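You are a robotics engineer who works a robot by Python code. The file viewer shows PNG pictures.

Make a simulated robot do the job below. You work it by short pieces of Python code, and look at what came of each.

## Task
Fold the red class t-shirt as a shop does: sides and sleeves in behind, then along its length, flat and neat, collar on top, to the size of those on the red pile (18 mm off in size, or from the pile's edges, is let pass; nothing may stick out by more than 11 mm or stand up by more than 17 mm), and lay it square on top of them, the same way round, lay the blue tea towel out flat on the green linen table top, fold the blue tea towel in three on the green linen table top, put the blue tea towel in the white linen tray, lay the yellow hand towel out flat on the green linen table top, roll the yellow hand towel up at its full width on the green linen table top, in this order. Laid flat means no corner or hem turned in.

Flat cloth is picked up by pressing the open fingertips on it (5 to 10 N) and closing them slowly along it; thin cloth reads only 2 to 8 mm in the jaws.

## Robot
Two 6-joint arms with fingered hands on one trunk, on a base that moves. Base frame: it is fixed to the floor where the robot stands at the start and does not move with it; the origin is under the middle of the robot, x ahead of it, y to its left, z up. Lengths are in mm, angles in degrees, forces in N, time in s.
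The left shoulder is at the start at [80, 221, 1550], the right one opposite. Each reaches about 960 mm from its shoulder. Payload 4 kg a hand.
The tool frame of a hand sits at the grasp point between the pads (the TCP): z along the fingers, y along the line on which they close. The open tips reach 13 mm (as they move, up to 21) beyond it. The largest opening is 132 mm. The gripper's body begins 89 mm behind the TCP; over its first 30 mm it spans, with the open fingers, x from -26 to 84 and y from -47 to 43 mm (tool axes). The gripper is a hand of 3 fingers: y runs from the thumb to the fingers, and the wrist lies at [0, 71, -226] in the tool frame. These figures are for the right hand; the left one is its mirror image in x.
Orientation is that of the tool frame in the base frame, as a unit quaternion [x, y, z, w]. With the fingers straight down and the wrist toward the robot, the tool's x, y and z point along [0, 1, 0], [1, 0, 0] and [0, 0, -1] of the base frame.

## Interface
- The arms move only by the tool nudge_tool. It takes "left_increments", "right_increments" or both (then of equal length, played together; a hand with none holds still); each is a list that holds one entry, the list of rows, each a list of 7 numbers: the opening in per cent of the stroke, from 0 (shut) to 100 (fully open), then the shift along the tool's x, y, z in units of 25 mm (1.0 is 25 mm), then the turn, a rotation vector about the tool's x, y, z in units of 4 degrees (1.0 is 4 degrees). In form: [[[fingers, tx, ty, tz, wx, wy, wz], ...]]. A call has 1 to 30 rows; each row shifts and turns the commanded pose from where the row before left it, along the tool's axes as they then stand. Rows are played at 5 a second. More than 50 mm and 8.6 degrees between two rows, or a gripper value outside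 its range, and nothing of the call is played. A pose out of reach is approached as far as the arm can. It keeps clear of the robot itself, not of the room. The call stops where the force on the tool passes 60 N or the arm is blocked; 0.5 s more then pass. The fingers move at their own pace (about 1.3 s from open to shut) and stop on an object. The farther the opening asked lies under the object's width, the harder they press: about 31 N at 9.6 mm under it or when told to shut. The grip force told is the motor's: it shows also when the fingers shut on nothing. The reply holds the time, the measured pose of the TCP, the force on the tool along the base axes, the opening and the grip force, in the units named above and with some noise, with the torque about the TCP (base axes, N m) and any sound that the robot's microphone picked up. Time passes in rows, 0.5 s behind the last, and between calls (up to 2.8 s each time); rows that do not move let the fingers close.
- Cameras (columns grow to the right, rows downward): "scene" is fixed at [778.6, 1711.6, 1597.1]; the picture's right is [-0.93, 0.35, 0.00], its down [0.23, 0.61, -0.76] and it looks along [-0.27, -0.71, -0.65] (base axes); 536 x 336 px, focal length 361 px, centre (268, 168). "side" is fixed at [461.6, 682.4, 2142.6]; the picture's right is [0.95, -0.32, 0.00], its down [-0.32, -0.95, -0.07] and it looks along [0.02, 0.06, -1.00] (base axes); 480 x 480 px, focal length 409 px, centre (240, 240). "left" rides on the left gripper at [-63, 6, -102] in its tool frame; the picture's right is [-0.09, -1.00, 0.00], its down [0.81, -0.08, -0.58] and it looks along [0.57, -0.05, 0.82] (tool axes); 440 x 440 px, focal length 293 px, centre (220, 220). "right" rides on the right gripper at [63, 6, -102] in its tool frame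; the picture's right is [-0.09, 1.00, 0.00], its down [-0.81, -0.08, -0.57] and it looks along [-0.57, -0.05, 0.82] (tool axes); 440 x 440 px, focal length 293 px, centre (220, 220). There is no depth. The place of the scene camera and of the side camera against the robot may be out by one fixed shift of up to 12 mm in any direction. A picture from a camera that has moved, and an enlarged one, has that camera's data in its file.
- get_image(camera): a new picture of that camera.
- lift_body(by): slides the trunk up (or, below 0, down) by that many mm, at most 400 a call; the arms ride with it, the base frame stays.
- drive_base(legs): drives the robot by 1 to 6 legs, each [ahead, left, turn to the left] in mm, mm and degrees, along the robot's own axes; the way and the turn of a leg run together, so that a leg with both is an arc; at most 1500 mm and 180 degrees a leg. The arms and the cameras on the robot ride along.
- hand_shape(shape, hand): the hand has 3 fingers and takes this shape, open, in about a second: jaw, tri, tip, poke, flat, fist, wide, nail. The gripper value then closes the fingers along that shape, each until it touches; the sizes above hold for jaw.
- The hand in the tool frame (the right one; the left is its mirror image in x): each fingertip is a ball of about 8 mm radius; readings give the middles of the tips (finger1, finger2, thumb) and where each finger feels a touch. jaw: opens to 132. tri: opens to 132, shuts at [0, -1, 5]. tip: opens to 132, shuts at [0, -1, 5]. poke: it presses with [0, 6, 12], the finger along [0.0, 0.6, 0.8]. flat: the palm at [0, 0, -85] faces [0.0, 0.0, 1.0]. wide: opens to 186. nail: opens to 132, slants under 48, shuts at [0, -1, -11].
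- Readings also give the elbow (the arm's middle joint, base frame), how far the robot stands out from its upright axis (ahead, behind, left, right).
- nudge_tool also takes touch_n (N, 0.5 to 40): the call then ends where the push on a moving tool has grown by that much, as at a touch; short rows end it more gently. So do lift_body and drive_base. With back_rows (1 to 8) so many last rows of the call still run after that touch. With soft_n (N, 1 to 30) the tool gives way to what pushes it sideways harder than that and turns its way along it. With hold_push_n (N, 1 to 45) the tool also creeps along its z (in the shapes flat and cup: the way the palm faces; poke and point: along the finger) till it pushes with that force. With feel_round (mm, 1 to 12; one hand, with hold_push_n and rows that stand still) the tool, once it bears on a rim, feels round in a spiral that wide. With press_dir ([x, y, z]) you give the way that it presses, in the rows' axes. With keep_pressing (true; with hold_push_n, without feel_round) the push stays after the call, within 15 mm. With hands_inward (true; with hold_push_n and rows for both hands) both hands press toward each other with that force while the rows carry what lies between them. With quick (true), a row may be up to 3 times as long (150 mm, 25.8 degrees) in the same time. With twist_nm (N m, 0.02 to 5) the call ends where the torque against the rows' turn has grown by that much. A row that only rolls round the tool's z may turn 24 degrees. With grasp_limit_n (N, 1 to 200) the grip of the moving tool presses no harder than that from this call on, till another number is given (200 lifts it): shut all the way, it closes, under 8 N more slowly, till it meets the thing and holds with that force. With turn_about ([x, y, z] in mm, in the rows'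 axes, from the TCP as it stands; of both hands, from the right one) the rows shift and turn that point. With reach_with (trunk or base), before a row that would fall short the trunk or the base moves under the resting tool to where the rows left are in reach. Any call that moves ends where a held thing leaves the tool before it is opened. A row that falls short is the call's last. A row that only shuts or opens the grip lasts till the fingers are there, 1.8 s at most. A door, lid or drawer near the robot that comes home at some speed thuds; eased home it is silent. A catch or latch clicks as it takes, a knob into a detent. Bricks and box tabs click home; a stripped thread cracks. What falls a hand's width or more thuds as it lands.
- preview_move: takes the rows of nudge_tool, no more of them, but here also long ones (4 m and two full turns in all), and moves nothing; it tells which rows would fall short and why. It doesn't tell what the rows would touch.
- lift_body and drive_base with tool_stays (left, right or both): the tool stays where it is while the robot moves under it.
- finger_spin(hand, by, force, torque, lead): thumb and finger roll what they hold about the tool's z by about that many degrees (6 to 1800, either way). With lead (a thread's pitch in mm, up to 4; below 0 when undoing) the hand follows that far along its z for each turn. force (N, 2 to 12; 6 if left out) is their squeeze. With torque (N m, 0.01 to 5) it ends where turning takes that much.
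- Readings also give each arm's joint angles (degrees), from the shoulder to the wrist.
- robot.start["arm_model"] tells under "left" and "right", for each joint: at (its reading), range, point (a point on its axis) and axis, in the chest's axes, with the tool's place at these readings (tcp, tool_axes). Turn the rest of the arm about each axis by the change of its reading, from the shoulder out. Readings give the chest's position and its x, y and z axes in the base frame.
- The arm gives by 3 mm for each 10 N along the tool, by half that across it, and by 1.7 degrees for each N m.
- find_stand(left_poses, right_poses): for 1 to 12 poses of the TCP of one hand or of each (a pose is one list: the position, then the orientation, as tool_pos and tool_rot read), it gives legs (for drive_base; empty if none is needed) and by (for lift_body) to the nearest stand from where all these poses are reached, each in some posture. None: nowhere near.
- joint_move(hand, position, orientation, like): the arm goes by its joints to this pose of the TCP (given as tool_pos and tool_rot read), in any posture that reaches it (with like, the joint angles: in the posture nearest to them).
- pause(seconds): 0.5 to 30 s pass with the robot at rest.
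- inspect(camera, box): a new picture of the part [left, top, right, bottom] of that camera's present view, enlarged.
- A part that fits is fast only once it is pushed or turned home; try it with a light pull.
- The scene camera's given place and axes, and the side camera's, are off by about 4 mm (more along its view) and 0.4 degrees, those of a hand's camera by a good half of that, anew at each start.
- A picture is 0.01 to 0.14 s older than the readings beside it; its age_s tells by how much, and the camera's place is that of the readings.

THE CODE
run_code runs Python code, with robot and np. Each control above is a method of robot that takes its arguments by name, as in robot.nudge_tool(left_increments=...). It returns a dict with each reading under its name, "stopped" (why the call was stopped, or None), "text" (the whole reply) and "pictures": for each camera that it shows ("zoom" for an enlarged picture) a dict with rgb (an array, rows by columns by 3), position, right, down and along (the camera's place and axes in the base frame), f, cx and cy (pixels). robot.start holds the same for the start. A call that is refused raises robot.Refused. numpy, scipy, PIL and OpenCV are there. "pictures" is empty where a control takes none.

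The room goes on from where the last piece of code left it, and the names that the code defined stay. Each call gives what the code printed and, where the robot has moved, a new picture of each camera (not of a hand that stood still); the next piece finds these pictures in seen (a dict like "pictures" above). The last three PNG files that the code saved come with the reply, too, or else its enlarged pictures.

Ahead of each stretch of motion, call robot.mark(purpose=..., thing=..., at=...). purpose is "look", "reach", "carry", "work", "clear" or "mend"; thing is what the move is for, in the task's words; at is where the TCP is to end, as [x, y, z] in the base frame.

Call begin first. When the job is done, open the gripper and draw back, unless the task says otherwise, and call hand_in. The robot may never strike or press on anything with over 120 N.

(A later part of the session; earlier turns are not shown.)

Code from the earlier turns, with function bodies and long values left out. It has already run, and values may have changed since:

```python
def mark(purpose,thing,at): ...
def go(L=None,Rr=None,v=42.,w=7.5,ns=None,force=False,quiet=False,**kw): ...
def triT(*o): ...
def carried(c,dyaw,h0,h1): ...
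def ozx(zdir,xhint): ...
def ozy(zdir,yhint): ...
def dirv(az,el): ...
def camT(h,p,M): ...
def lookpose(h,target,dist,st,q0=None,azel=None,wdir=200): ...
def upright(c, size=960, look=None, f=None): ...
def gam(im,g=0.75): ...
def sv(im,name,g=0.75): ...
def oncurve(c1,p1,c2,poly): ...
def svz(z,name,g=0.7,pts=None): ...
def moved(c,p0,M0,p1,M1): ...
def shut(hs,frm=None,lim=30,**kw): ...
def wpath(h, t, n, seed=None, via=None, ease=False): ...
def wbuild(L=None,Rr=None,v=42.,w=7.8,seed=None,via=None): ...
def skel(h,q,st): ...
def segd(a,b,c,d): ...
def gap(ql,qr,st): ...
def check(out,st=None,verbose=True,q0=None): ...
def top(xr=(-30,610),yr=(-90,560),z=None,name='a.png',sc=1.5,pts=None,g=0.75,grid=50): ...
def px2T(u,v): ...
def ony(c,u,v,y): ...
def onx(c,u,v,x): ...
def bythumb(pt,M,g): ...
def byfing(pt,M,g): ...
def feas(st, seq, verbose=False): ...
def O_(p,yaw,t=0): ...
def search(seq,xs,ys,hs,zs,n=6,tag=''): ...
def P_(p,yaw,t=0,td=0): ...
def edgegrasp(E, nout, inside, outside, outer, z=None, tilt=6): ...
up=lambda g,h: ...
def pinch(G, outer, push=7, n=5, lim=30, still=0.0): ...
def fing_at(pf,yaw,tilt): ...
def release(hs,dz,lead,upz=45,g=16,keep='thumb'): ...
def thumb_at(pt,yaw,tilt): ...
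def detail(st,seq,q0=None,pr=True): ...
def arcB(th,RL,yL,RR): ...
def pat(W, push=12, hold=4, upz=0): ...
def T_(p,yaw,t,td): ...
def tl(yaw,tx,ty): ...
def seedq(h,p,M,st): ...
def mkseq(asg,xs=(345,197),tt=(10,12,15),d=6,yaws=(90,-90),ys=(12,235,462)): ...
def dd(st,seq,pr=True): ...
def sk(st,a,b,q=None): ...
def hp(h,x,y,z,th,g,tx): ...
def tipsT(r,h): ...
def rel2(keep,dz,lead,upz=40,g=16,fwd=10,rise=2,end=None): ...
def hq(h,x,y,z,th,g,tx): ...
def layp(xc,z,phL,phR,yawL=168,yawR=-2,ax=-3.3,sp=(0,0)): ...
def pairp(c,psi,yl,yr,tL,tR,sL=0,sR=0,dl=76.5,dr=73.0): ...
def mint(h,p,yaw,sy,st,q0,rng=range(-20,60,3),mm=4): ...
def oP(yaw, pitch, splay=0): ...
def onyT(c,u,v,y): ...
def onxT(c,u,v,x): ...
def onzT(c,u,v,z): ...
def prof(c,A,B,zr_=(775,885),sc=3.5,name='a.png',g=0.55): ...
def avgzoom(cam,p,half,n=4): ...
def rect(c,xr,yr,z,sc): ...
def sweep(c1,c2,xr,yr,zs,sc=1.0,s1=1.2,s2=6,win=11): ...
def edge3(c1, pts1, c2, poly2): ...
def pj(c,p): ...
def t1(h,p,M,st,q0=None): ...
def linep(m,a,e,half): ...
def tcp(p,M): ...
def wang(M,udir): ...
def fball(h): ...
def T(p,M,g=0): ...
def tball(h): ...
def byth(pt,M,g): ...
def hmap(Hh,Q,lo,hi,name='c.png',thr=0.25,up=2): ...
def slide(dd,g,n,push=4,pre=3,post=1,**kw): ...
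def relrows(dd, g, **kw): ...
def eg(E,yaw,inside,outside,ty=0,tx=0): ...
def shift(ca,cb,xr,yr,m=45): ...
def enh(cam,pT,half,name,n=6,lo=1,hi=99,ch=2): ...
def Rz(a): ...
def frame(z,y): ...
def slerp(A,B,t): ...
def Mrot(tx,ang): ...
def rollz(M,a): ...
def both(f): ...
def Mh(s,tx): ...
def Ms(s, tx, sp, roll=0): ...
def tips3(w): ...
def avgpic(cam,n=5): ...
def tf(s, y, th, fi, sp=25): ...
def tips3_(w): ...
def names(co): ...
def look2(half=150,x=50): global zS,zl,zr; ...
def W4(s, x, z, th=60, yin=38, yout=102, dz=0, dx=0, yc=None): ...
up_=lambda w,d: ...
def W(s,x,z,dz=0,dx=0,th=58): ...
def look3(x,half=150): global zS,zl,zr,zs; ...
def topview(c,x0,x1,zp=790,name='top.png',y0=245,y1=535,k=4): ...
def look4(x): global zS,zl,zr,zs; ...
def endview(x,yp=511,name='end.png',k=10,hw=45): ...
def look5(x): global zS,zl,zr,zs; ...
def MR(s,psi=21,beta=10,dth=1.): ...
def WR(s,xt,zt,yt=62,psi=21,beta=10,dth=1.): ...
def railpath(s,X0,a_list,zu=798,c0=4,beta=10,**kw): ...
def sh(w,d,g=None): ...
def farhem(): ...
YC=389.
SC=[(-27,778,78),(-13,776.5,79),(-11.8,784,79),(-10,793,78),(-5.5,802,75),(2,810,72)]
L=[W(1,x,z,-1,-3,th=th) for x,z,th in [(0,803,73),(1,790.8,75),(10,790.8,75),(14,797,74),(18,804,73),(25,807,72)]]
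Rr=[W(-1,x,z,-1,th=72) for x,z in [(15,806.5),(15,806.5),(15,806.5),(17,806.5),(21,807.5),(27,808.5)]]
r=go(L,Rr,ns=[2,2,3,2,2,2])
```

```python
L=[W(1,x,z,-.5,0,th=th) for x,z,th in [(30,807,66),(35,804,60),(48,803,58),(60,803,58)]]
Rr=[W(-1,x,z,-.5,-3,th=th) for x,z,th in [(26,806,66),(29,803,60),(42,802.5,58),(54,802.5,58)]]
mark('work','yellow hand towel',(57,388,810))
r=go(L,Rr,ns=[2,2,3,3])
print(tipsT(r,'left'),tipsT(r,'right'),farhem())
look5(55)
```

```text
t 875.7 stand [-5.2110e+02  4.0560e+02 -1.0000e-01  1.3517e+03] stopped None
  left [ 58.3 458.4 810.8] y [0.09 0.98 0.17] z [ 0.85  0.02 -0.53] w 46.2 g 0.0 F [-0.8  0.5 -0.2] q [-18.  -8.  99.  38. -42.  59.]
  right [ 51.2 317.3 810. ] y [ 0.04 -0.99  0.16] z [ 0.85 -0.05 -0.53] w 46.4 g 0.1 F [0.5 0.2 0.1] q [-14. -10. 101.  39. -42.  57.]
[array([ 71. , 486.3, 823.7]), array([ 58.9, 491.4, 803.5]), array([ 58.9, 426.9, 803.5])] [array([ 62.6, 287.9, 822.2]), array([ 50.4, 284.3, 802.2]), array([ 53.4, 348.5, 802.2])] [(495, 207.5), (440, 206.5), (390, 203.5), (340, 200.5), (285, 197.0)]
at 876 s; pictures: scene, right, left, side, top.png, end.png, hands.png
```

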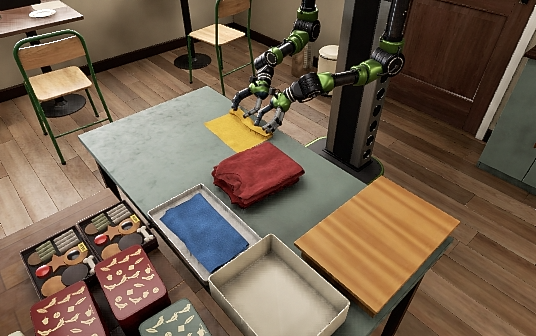

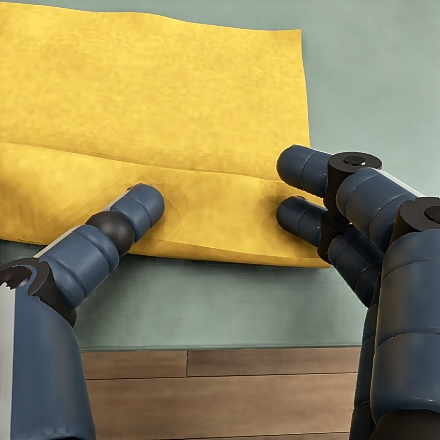

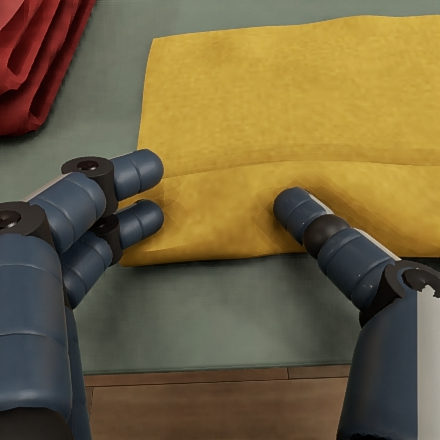

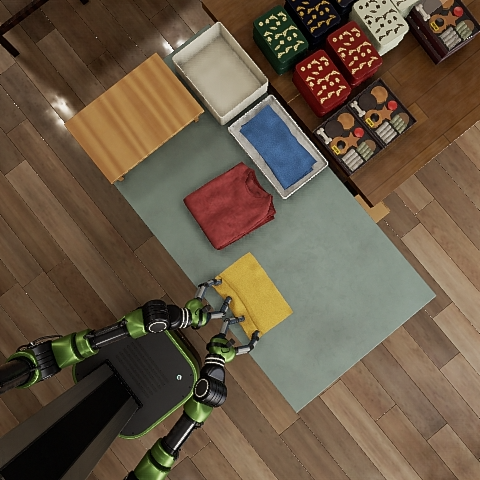

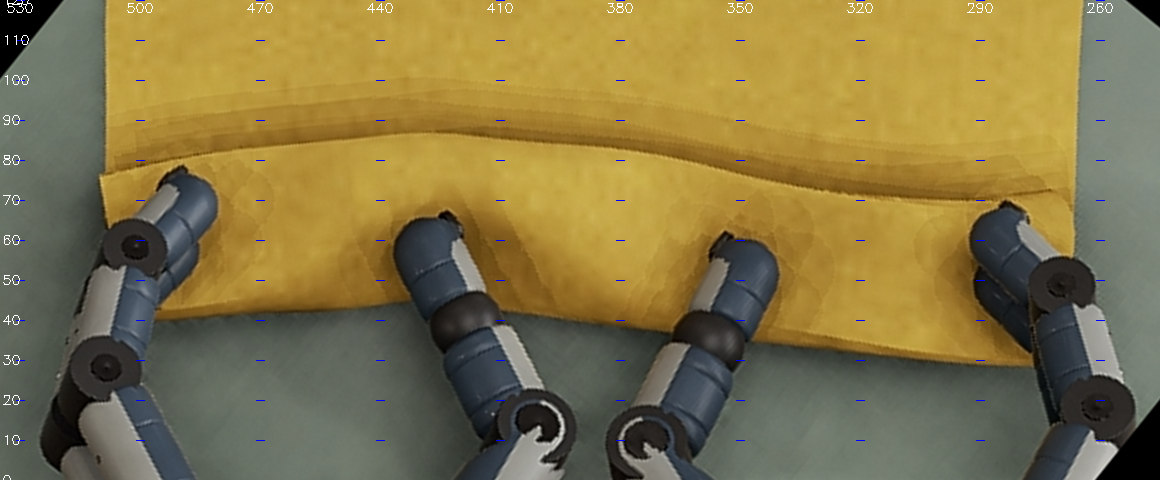

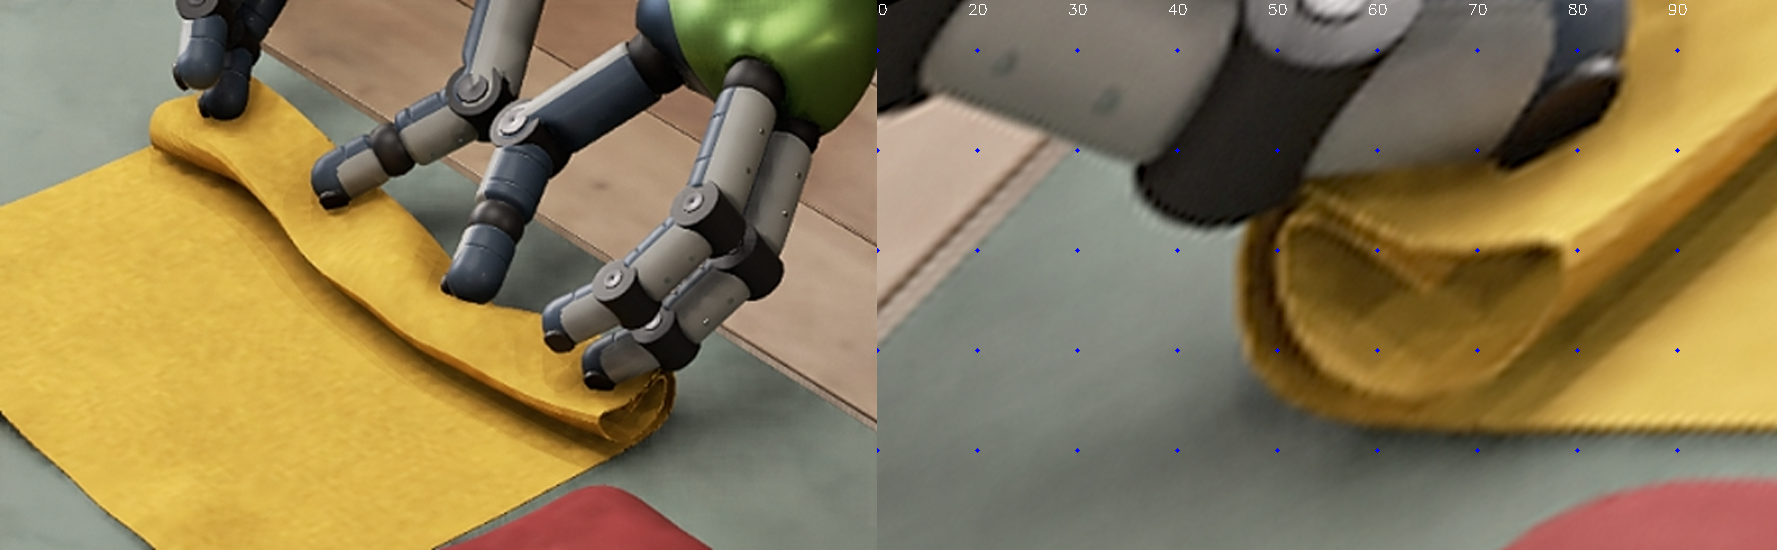

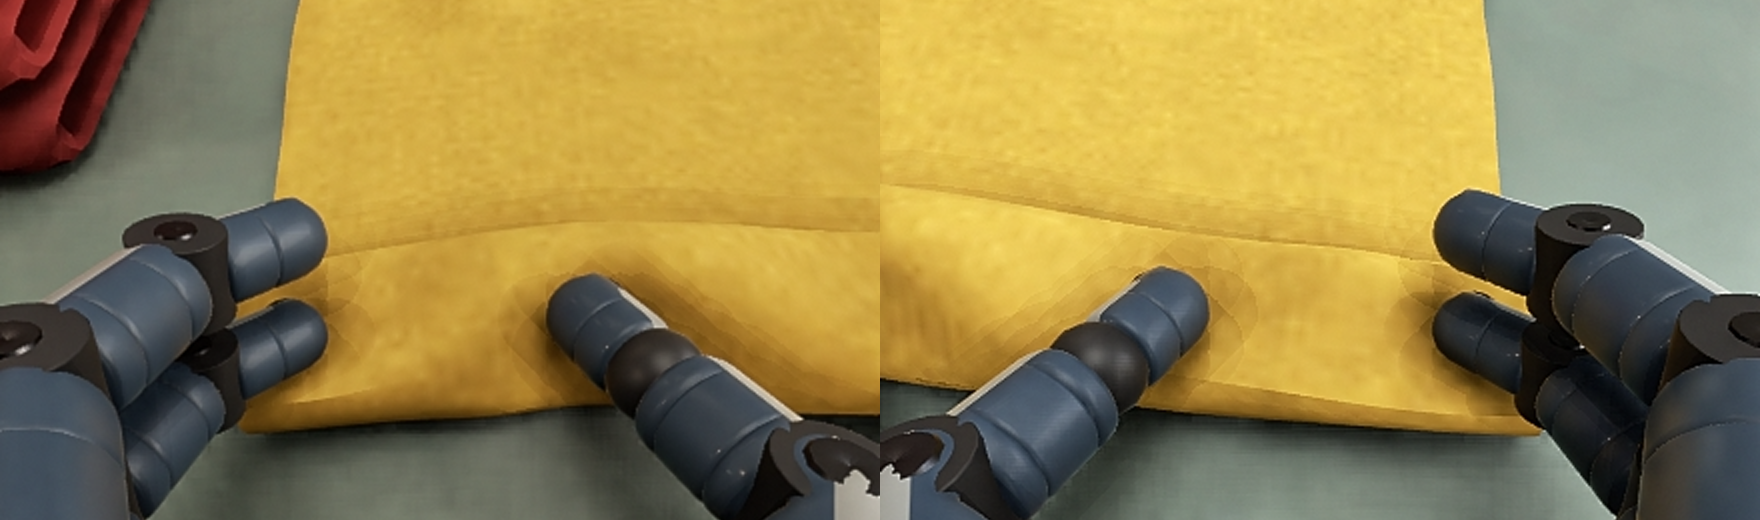

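```python
L=[W(1,x,z,-.5,0,th=58) for x,z in [(80,803),(96,802.5)]]
Rr=[W(-1,x,z,-.5,-2,th=58) for x,z in [(75,802.5),(92,802)]]
mark('work','yellow hand towel',(94,388,810))
r=go(L,Rr,ns=[4,4])
print(tipsT(r,'left'),tipsT(r,'right'),farhem())
look5(75)
```

```text
t 877.8 stand [-5.2110e+02  4.0560e+02 -1.0000e-01  1.3517e+03] stopped None
  left [ 96.  461.3 809.5] y [0.09 0.98 0.16] z [ 0.85  0.01 -0.53] w 46.2 g 0.0 F [-0.2 -0.2 -0.2] q [-15.  -3.  93.  41. -42.  55.]
  right [ 91.3 317.2 809.7] y [ 0.06 -0.98  0.16] z [ 0.85 -0.04 -0.53] w 46.4 g 0.0 F [-0.3  0.4  0.4] q [-12.  -4.  95.  42. -44.  54.]
[array([108.8, 489.2, 822.3]), array([ 96.8, 494.2, 801.9]), array([ 96.6, 429.7, 802.5])] [array([103.1, 288. , 822.1]), array([ 91. , 284.1, 802.1]), array([ 93. , 348.3, 801.7])] [(495, 217.0), (440, 214.0), (390, 209.0), (340, 204.0), (285, 198.5)]
at 878 s; pictures: scene, right, left, side, top.png, end.png, hands.png
```

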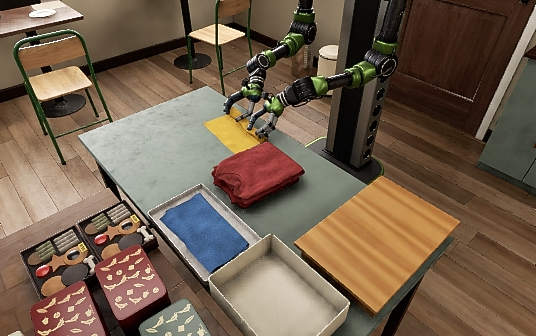

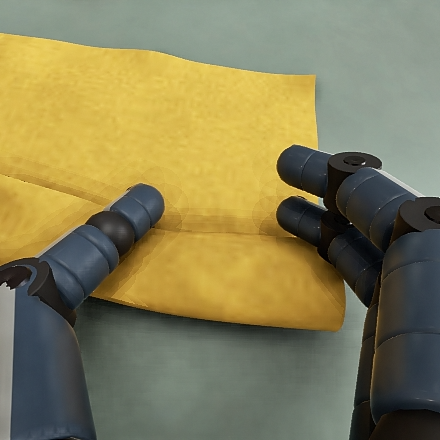

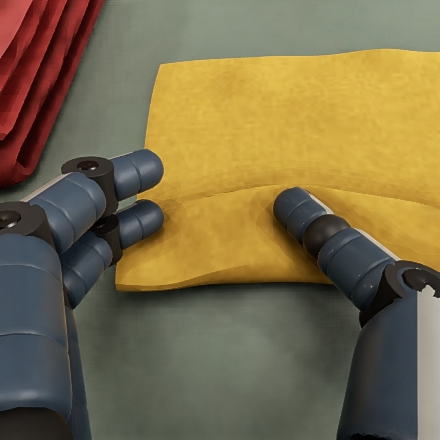

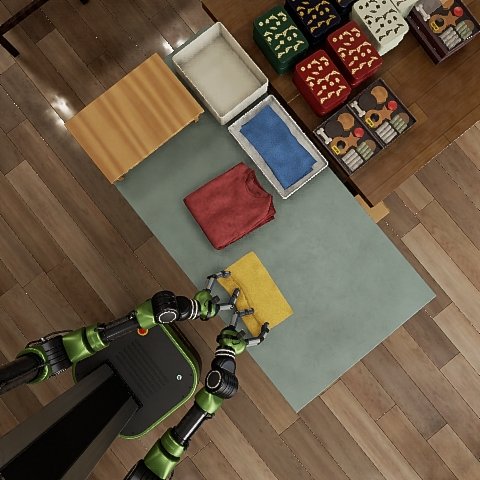

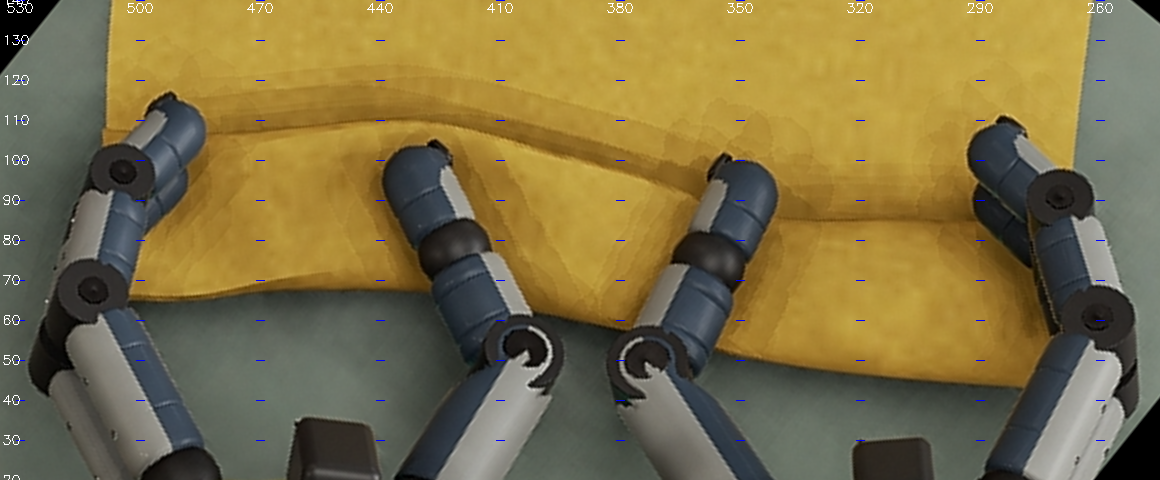

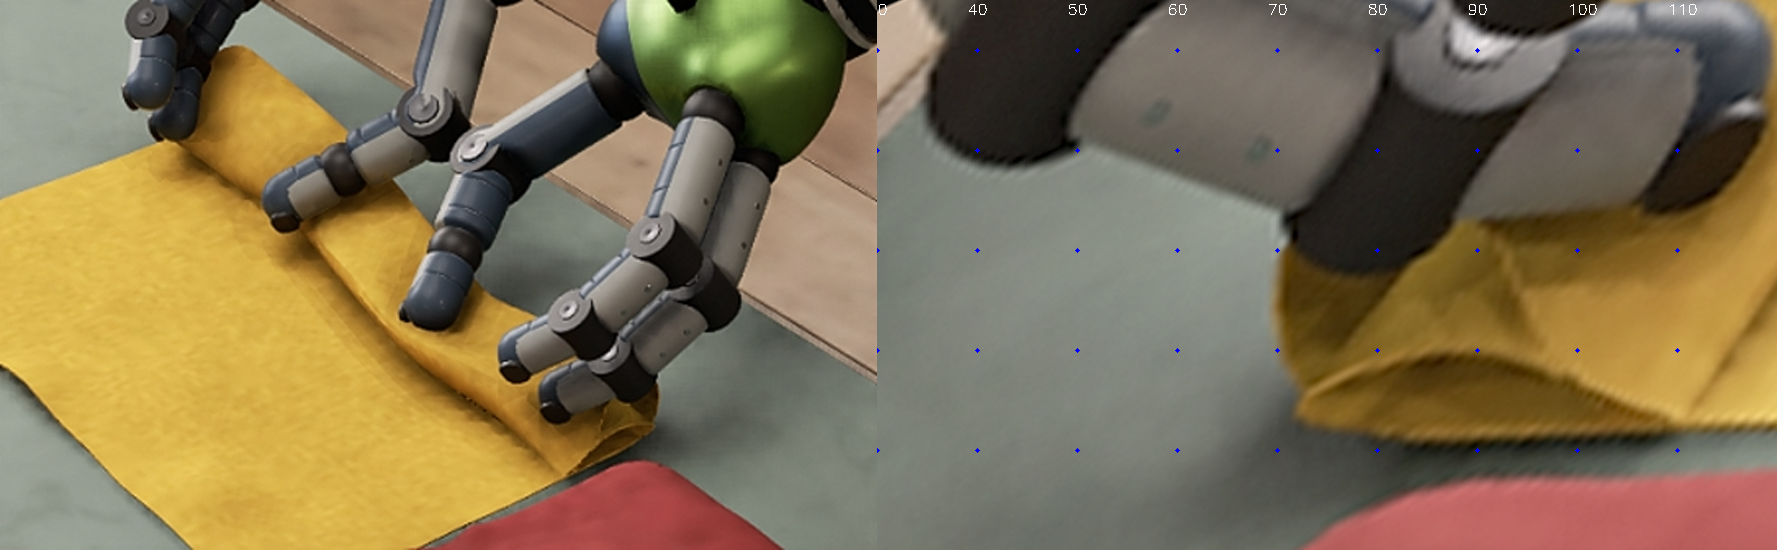

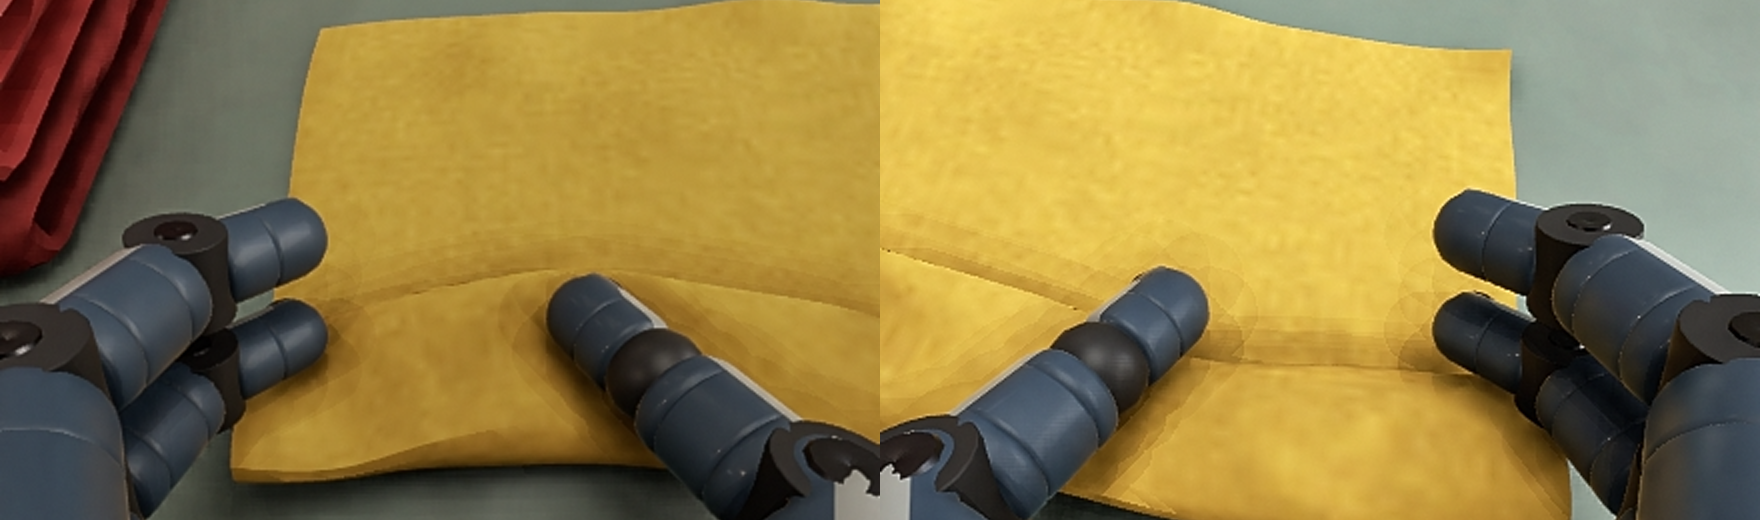

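```python
L=[W(1,x,z,0,3,th=58) for x,z in [(97,818),(62,822)]]
Rr=[W(-1,x,z,0,-5,th=58) for x,z in [(94,818),(50,822)]]
mark('reach','yellow hand towel',(56,388,829))
r=go(L,Rr,ns=[2,3])
print(farhem())
look5(75)
```

```text
t 879.2 stand [-5.2110e+02  4.0560e+02 -1.0000e-01  1.3517e+03] stopped None
  left [ 63.5 459.5 828. ] y [0.14 0.98 0.17] z [ 0.85 -0.03 -0.53] w 46.2 g 0.0 F [-0.1  0.9 -0.4] q [-15.  -7. 101.  40. -48.  56.]
  right [ 46.7 319.1 829.1] y [ 0.01 -0.99  0.17] z [ 0.84 -0.08 -0.53] w 46.4 g 0.1 F [ 0.9  0.6 -0.8] q [-16. -11. 105.  34. -42.  64.]
[(495, 217.0), (440, 214.0), (390, 209.0), (340, 204.0), (285, 198.5)]
at 879 s; pictures: scene, right, left, side, top.png, end.png, hands.png
```

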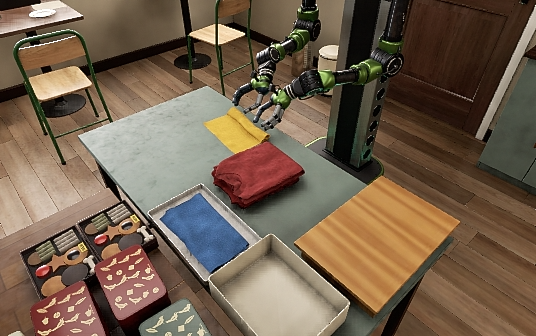

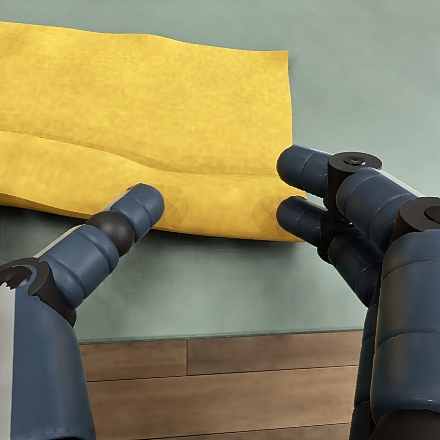

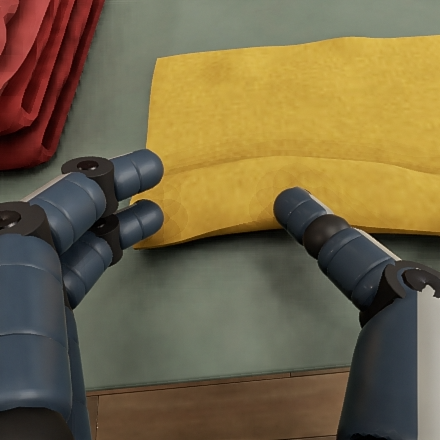

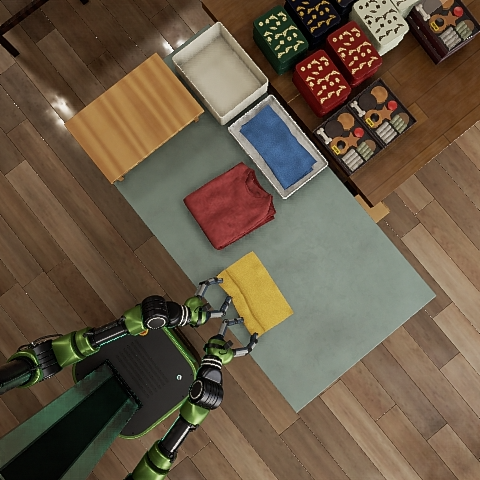

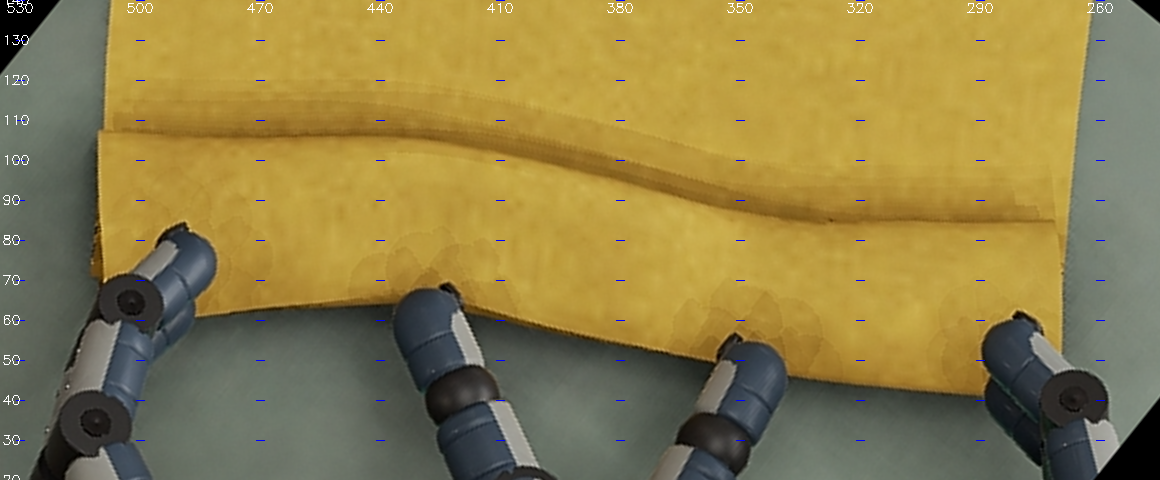

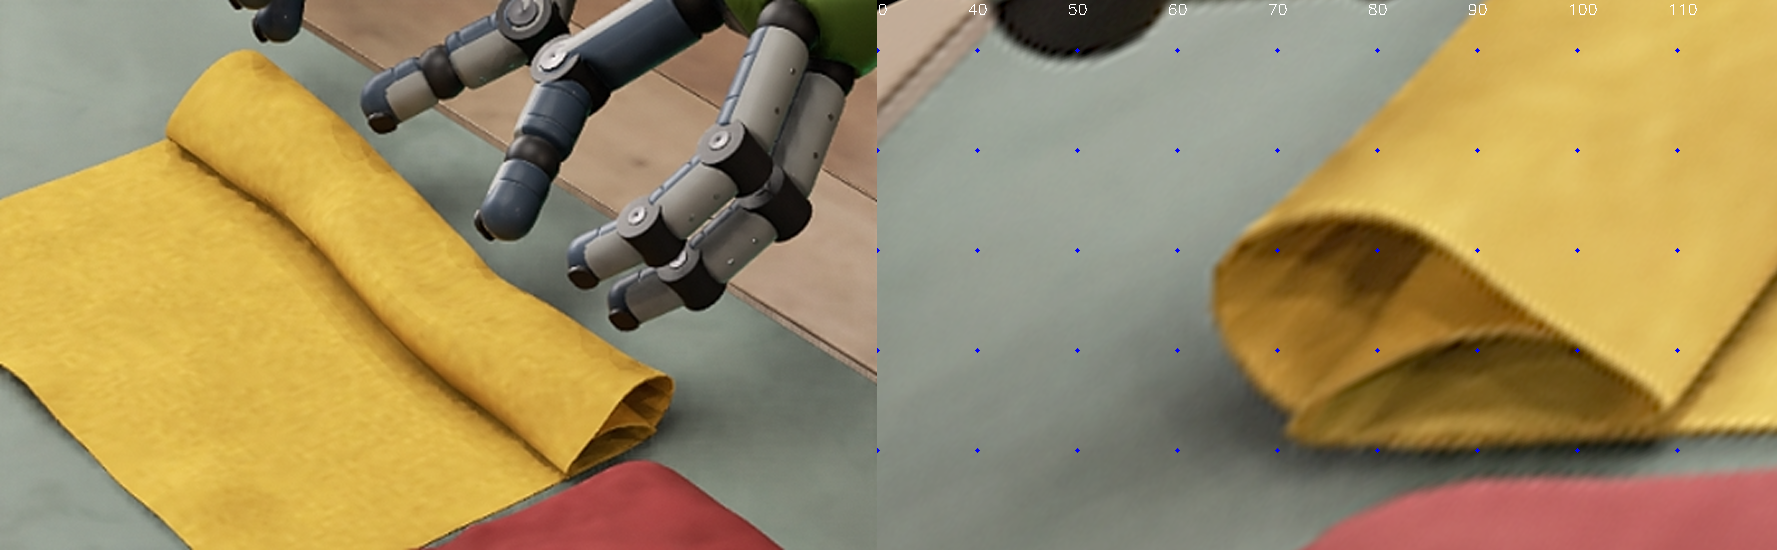

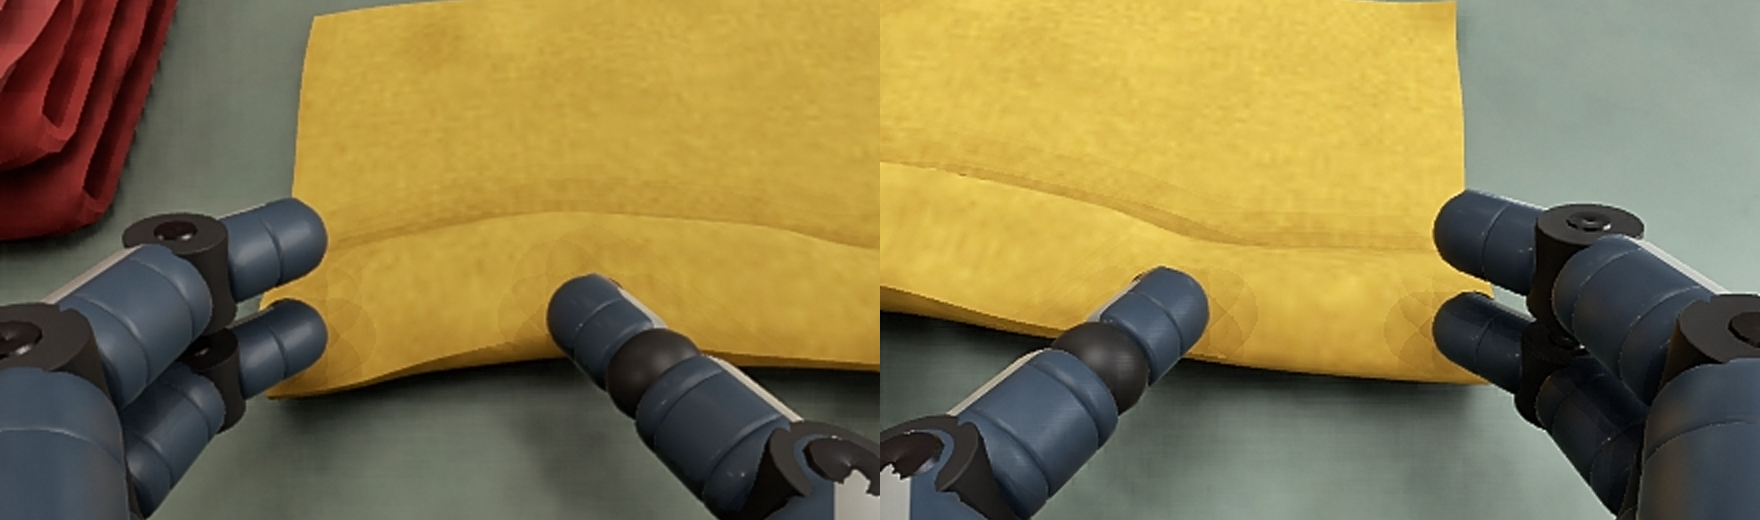

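```python
def Wy(s,x,z,dz,dx,dy,th=58): return W4(s,x,z,th,41,104,dz,dx,yc=YC+dy)
L=[Wy(1,x,z,0,-1,dy) for x,z,dy in [(68,810,0),(75,804,0),(90,803.5,-1),(108,803.5,-2)]]
Rr=[Wy(-1,x,z,0,-6,dy) for x,z,dy in [(54,810,0),(61,803,0),(78,802.5,-1),(98,802.5,-2)]]
mark('work','yellow hand towel',(103,387,810))
r=go(L,Rr,ns=[2,2,3,4])
print(tipsT(r,'left'),tipsT(r,'right'),farhem())
look5(95)
```

```text
left rows 11 err (0, 0) margin (46, 0, [-15.0, -8.0, 101.0, 41.0, -47.0, 56.0]) jump 3 qend [-16.  -1.  92.  39. -42.  57.]
right rows 11 err (0, 0) margin (42, 0, [-16.0, -11.0, 105.0, 33.0, -42.0, 65.0]) jump 1 qend [-14.  -4.  95.  36. -41.  61.]
gap (29, 2, 2, 7)
Traceback (most recent call last):
  File "code411", line 5, in <module>
    r=go(L,Rr,ns=[2,2,3,4])
Exception: out of reach by my model
at 879 s; pictures: none, as the robot has not moved
```

```python
Rr=[Wy(-1,x,z,0,-6,dy-4) for x,z,dy in [(54,810,0),(61,803,0),(78,802.5,-1),(98,802.5,-2)]]
r=go(L,Rr,ns=[2,2,3,4])
print(tipsT(r,'left'),tipsT(r,'right'),farhem())
look5(95)
```

```text
t 881.9 stand [-5.2110e+02  4.0560e+02 -1.0000e-01  1.3516e+03] stopped None
  left [106.9 458.5 811.1] y [0.07 0.98 0.17] z [ 0.85  0.03 -0.53] w 46.2 g 0.1 F [-0.2 -0.5 -0.1] q [-16.  -1.  92.  39. -42.  57.]
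  right [ 94.1 311.4 808.2] y [-0.01 -0.99  0.17] z [ 0.84 -0.1  -0.53] w 45.9 g 0.0 F [-0.7  0.4 -0.4] q [-13.  -4.  95.  37. -41.  60.]
[array([119.3, 486.5, 824.1]), array([107.2, 491.5, 803.8]), array([108. , 427. , 803.8])] [array([104. , 281.7, 820.7]), array([ 91.6, 278.4, 800.8]), array([ 97.7, 342.4, 800. ])] [(495, 217.0), (440, 214.0), (390, 209.0), (340, 204.0), (285, 198.5)]
at 882 s; pictures: scene, right, left, side, top.png, end.png, hands.png
```

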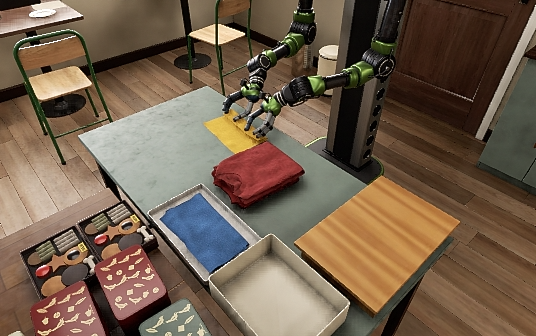

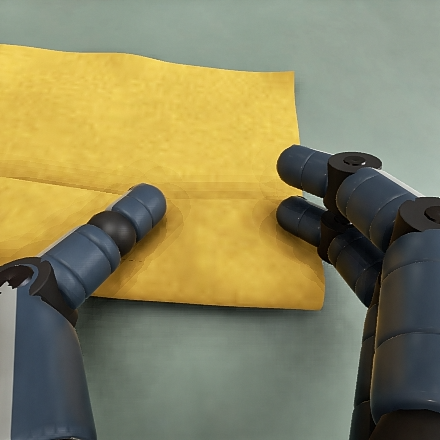

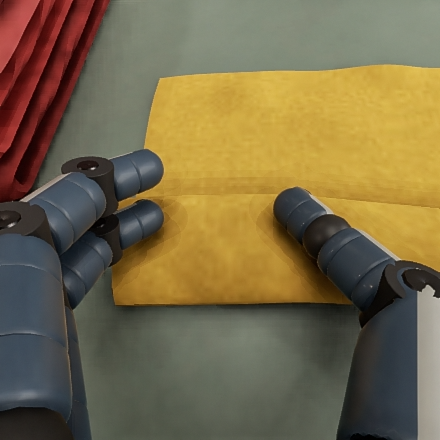

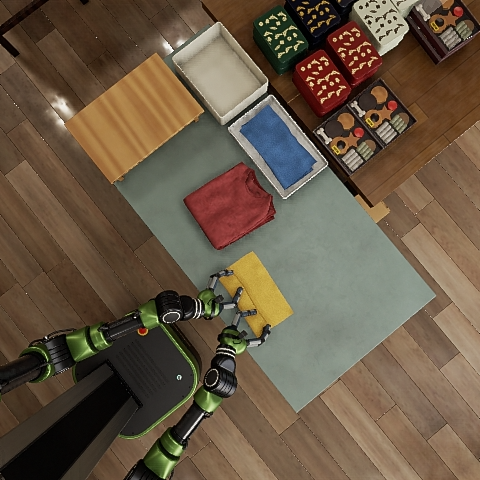

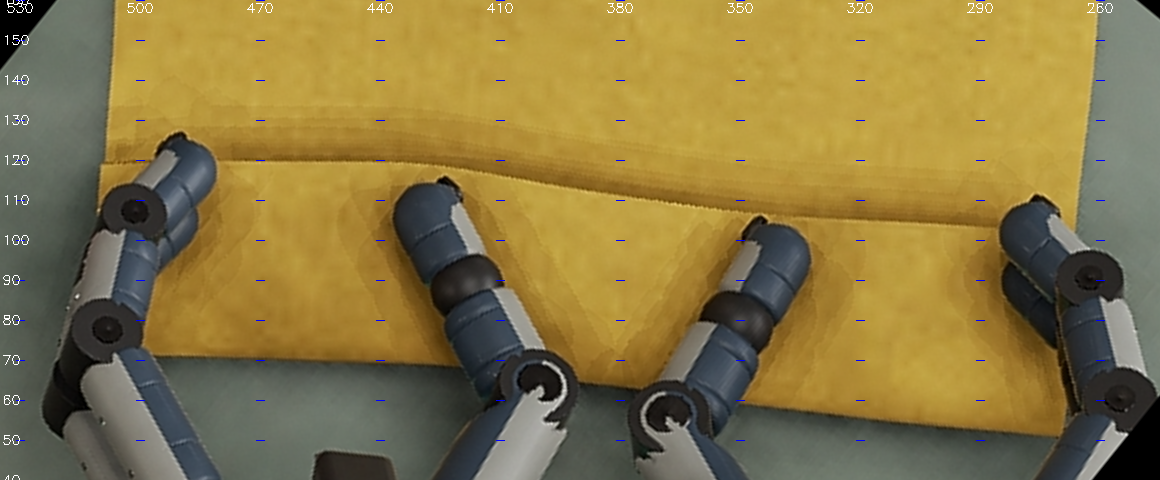

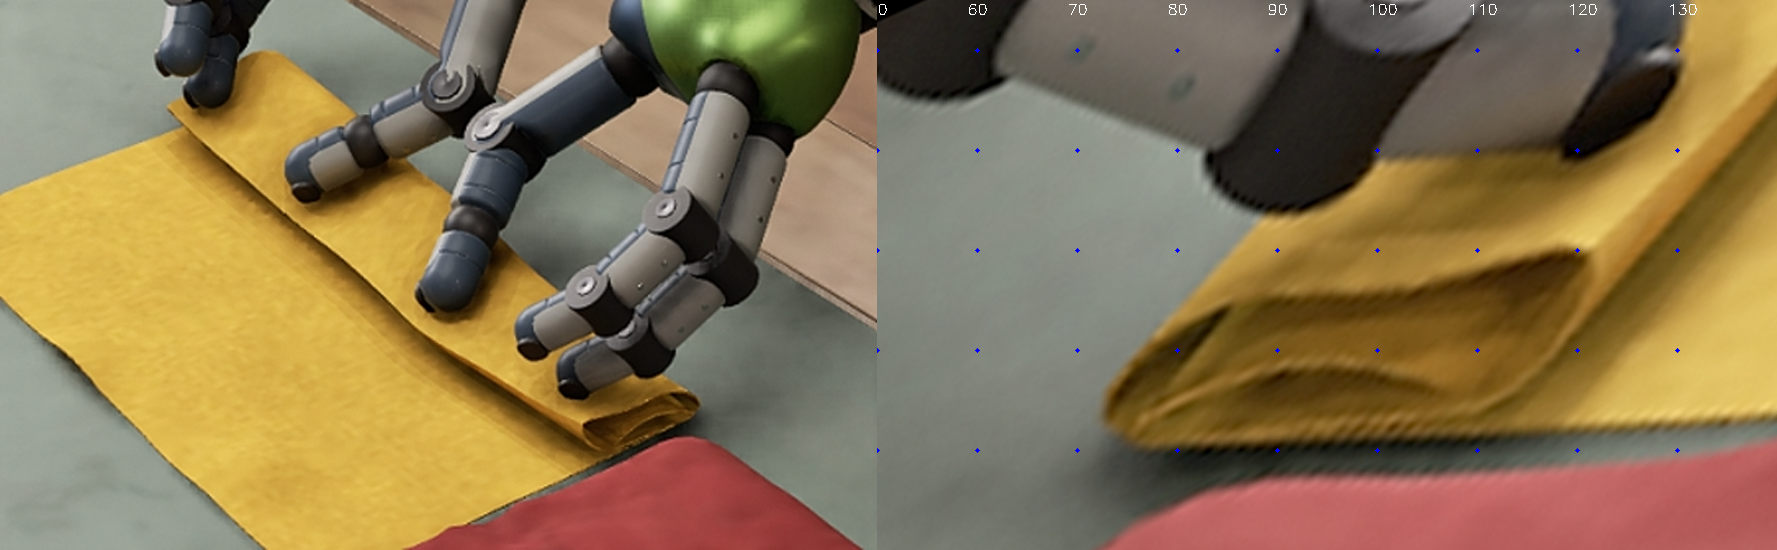

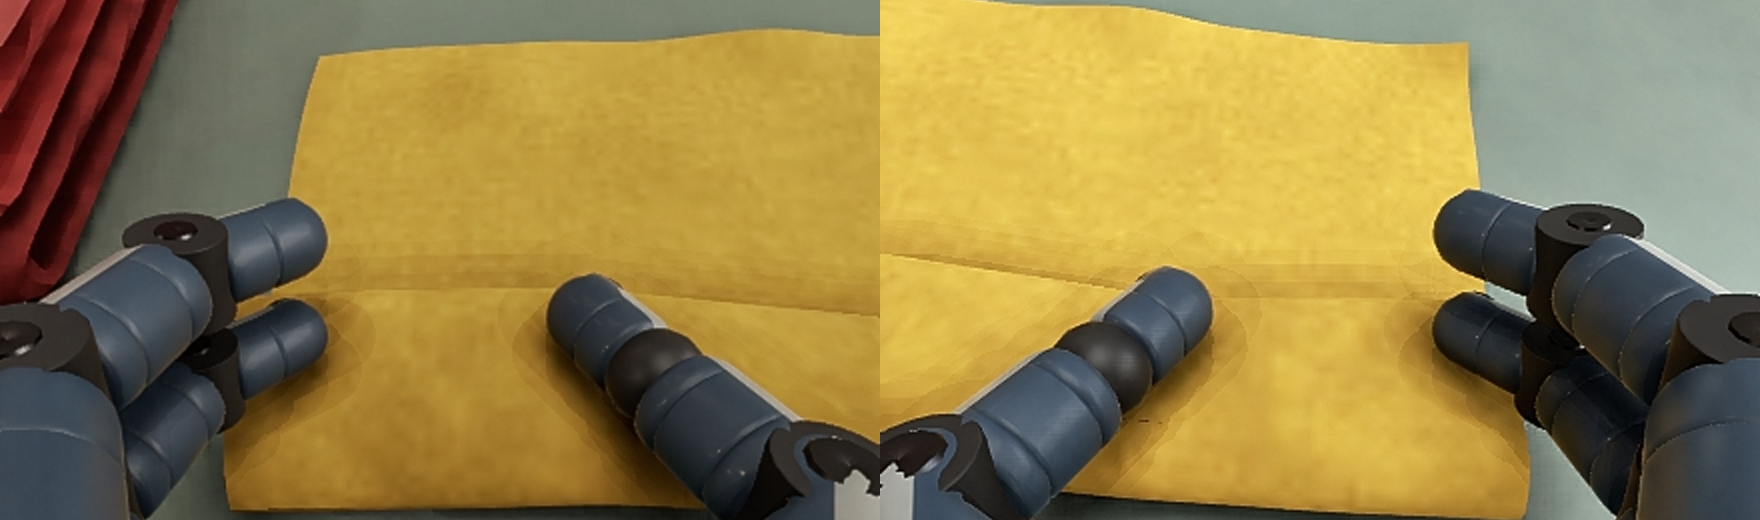

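```python
L=[Wy(1,x,z,-1.5,2,-2,th) for x,z,th in [(112,814,52),(131,812,25),(134,792,12),(118,791.8,12),(102,791.8,12)]]
Rr=[Wy(-1,x,z,-1.5,-3,-6,th) for x,z,th in [(101,812,52),(119,812,25),(121,792,12),(105,791.8,12),(88,791.8,12)]]
mark('work','yellow hand towel',(95,385,798))
r=go(L,Rr,ns=[2,5,4,3,3])
print(tipsT(r,'left'),tipsT(r,'right'),farhem())
look5(70)
```

```text
t 885.8 stand [-5.2110e+02  4.0560e+02 -1.0000e-01  1.3516e+03] stopped None
  left [107.2 458.8 797.8] y [0.21 0.98 0.03] z [ 0.21 -0.01 -0.98] w 46.2 g 0.1 F [ 0.7 -0.2  0.1] q [-10.  22.  74.  38. -87.  85.]
  right [ 91.8 311.6 798.2] y [ 0.14 -0.99  0.03] z [ 0.21 -0.   -0.98] w 45.9 g 0.1 F [ 0.5  0.2 -0.3] q [ -7.  18.  80.  38. -88.  87.]
[array([126.4, 486. , 797.1]), array([103.6, 491.8, 791.5]), array([101.4, 427.4, 793. ])] [array([108.3, 282.1, 797.1]), array([ 85.4, 278.8, 791.8]), array([ 87.8, 343. , 792.7])] [(495, 209.5), (440, 211.0), (390, 204.5), (340, 198.0), (285, 191.0)]
at 886 s; pictures: scene, right, left, side, top.png, end.png, hands.png
```

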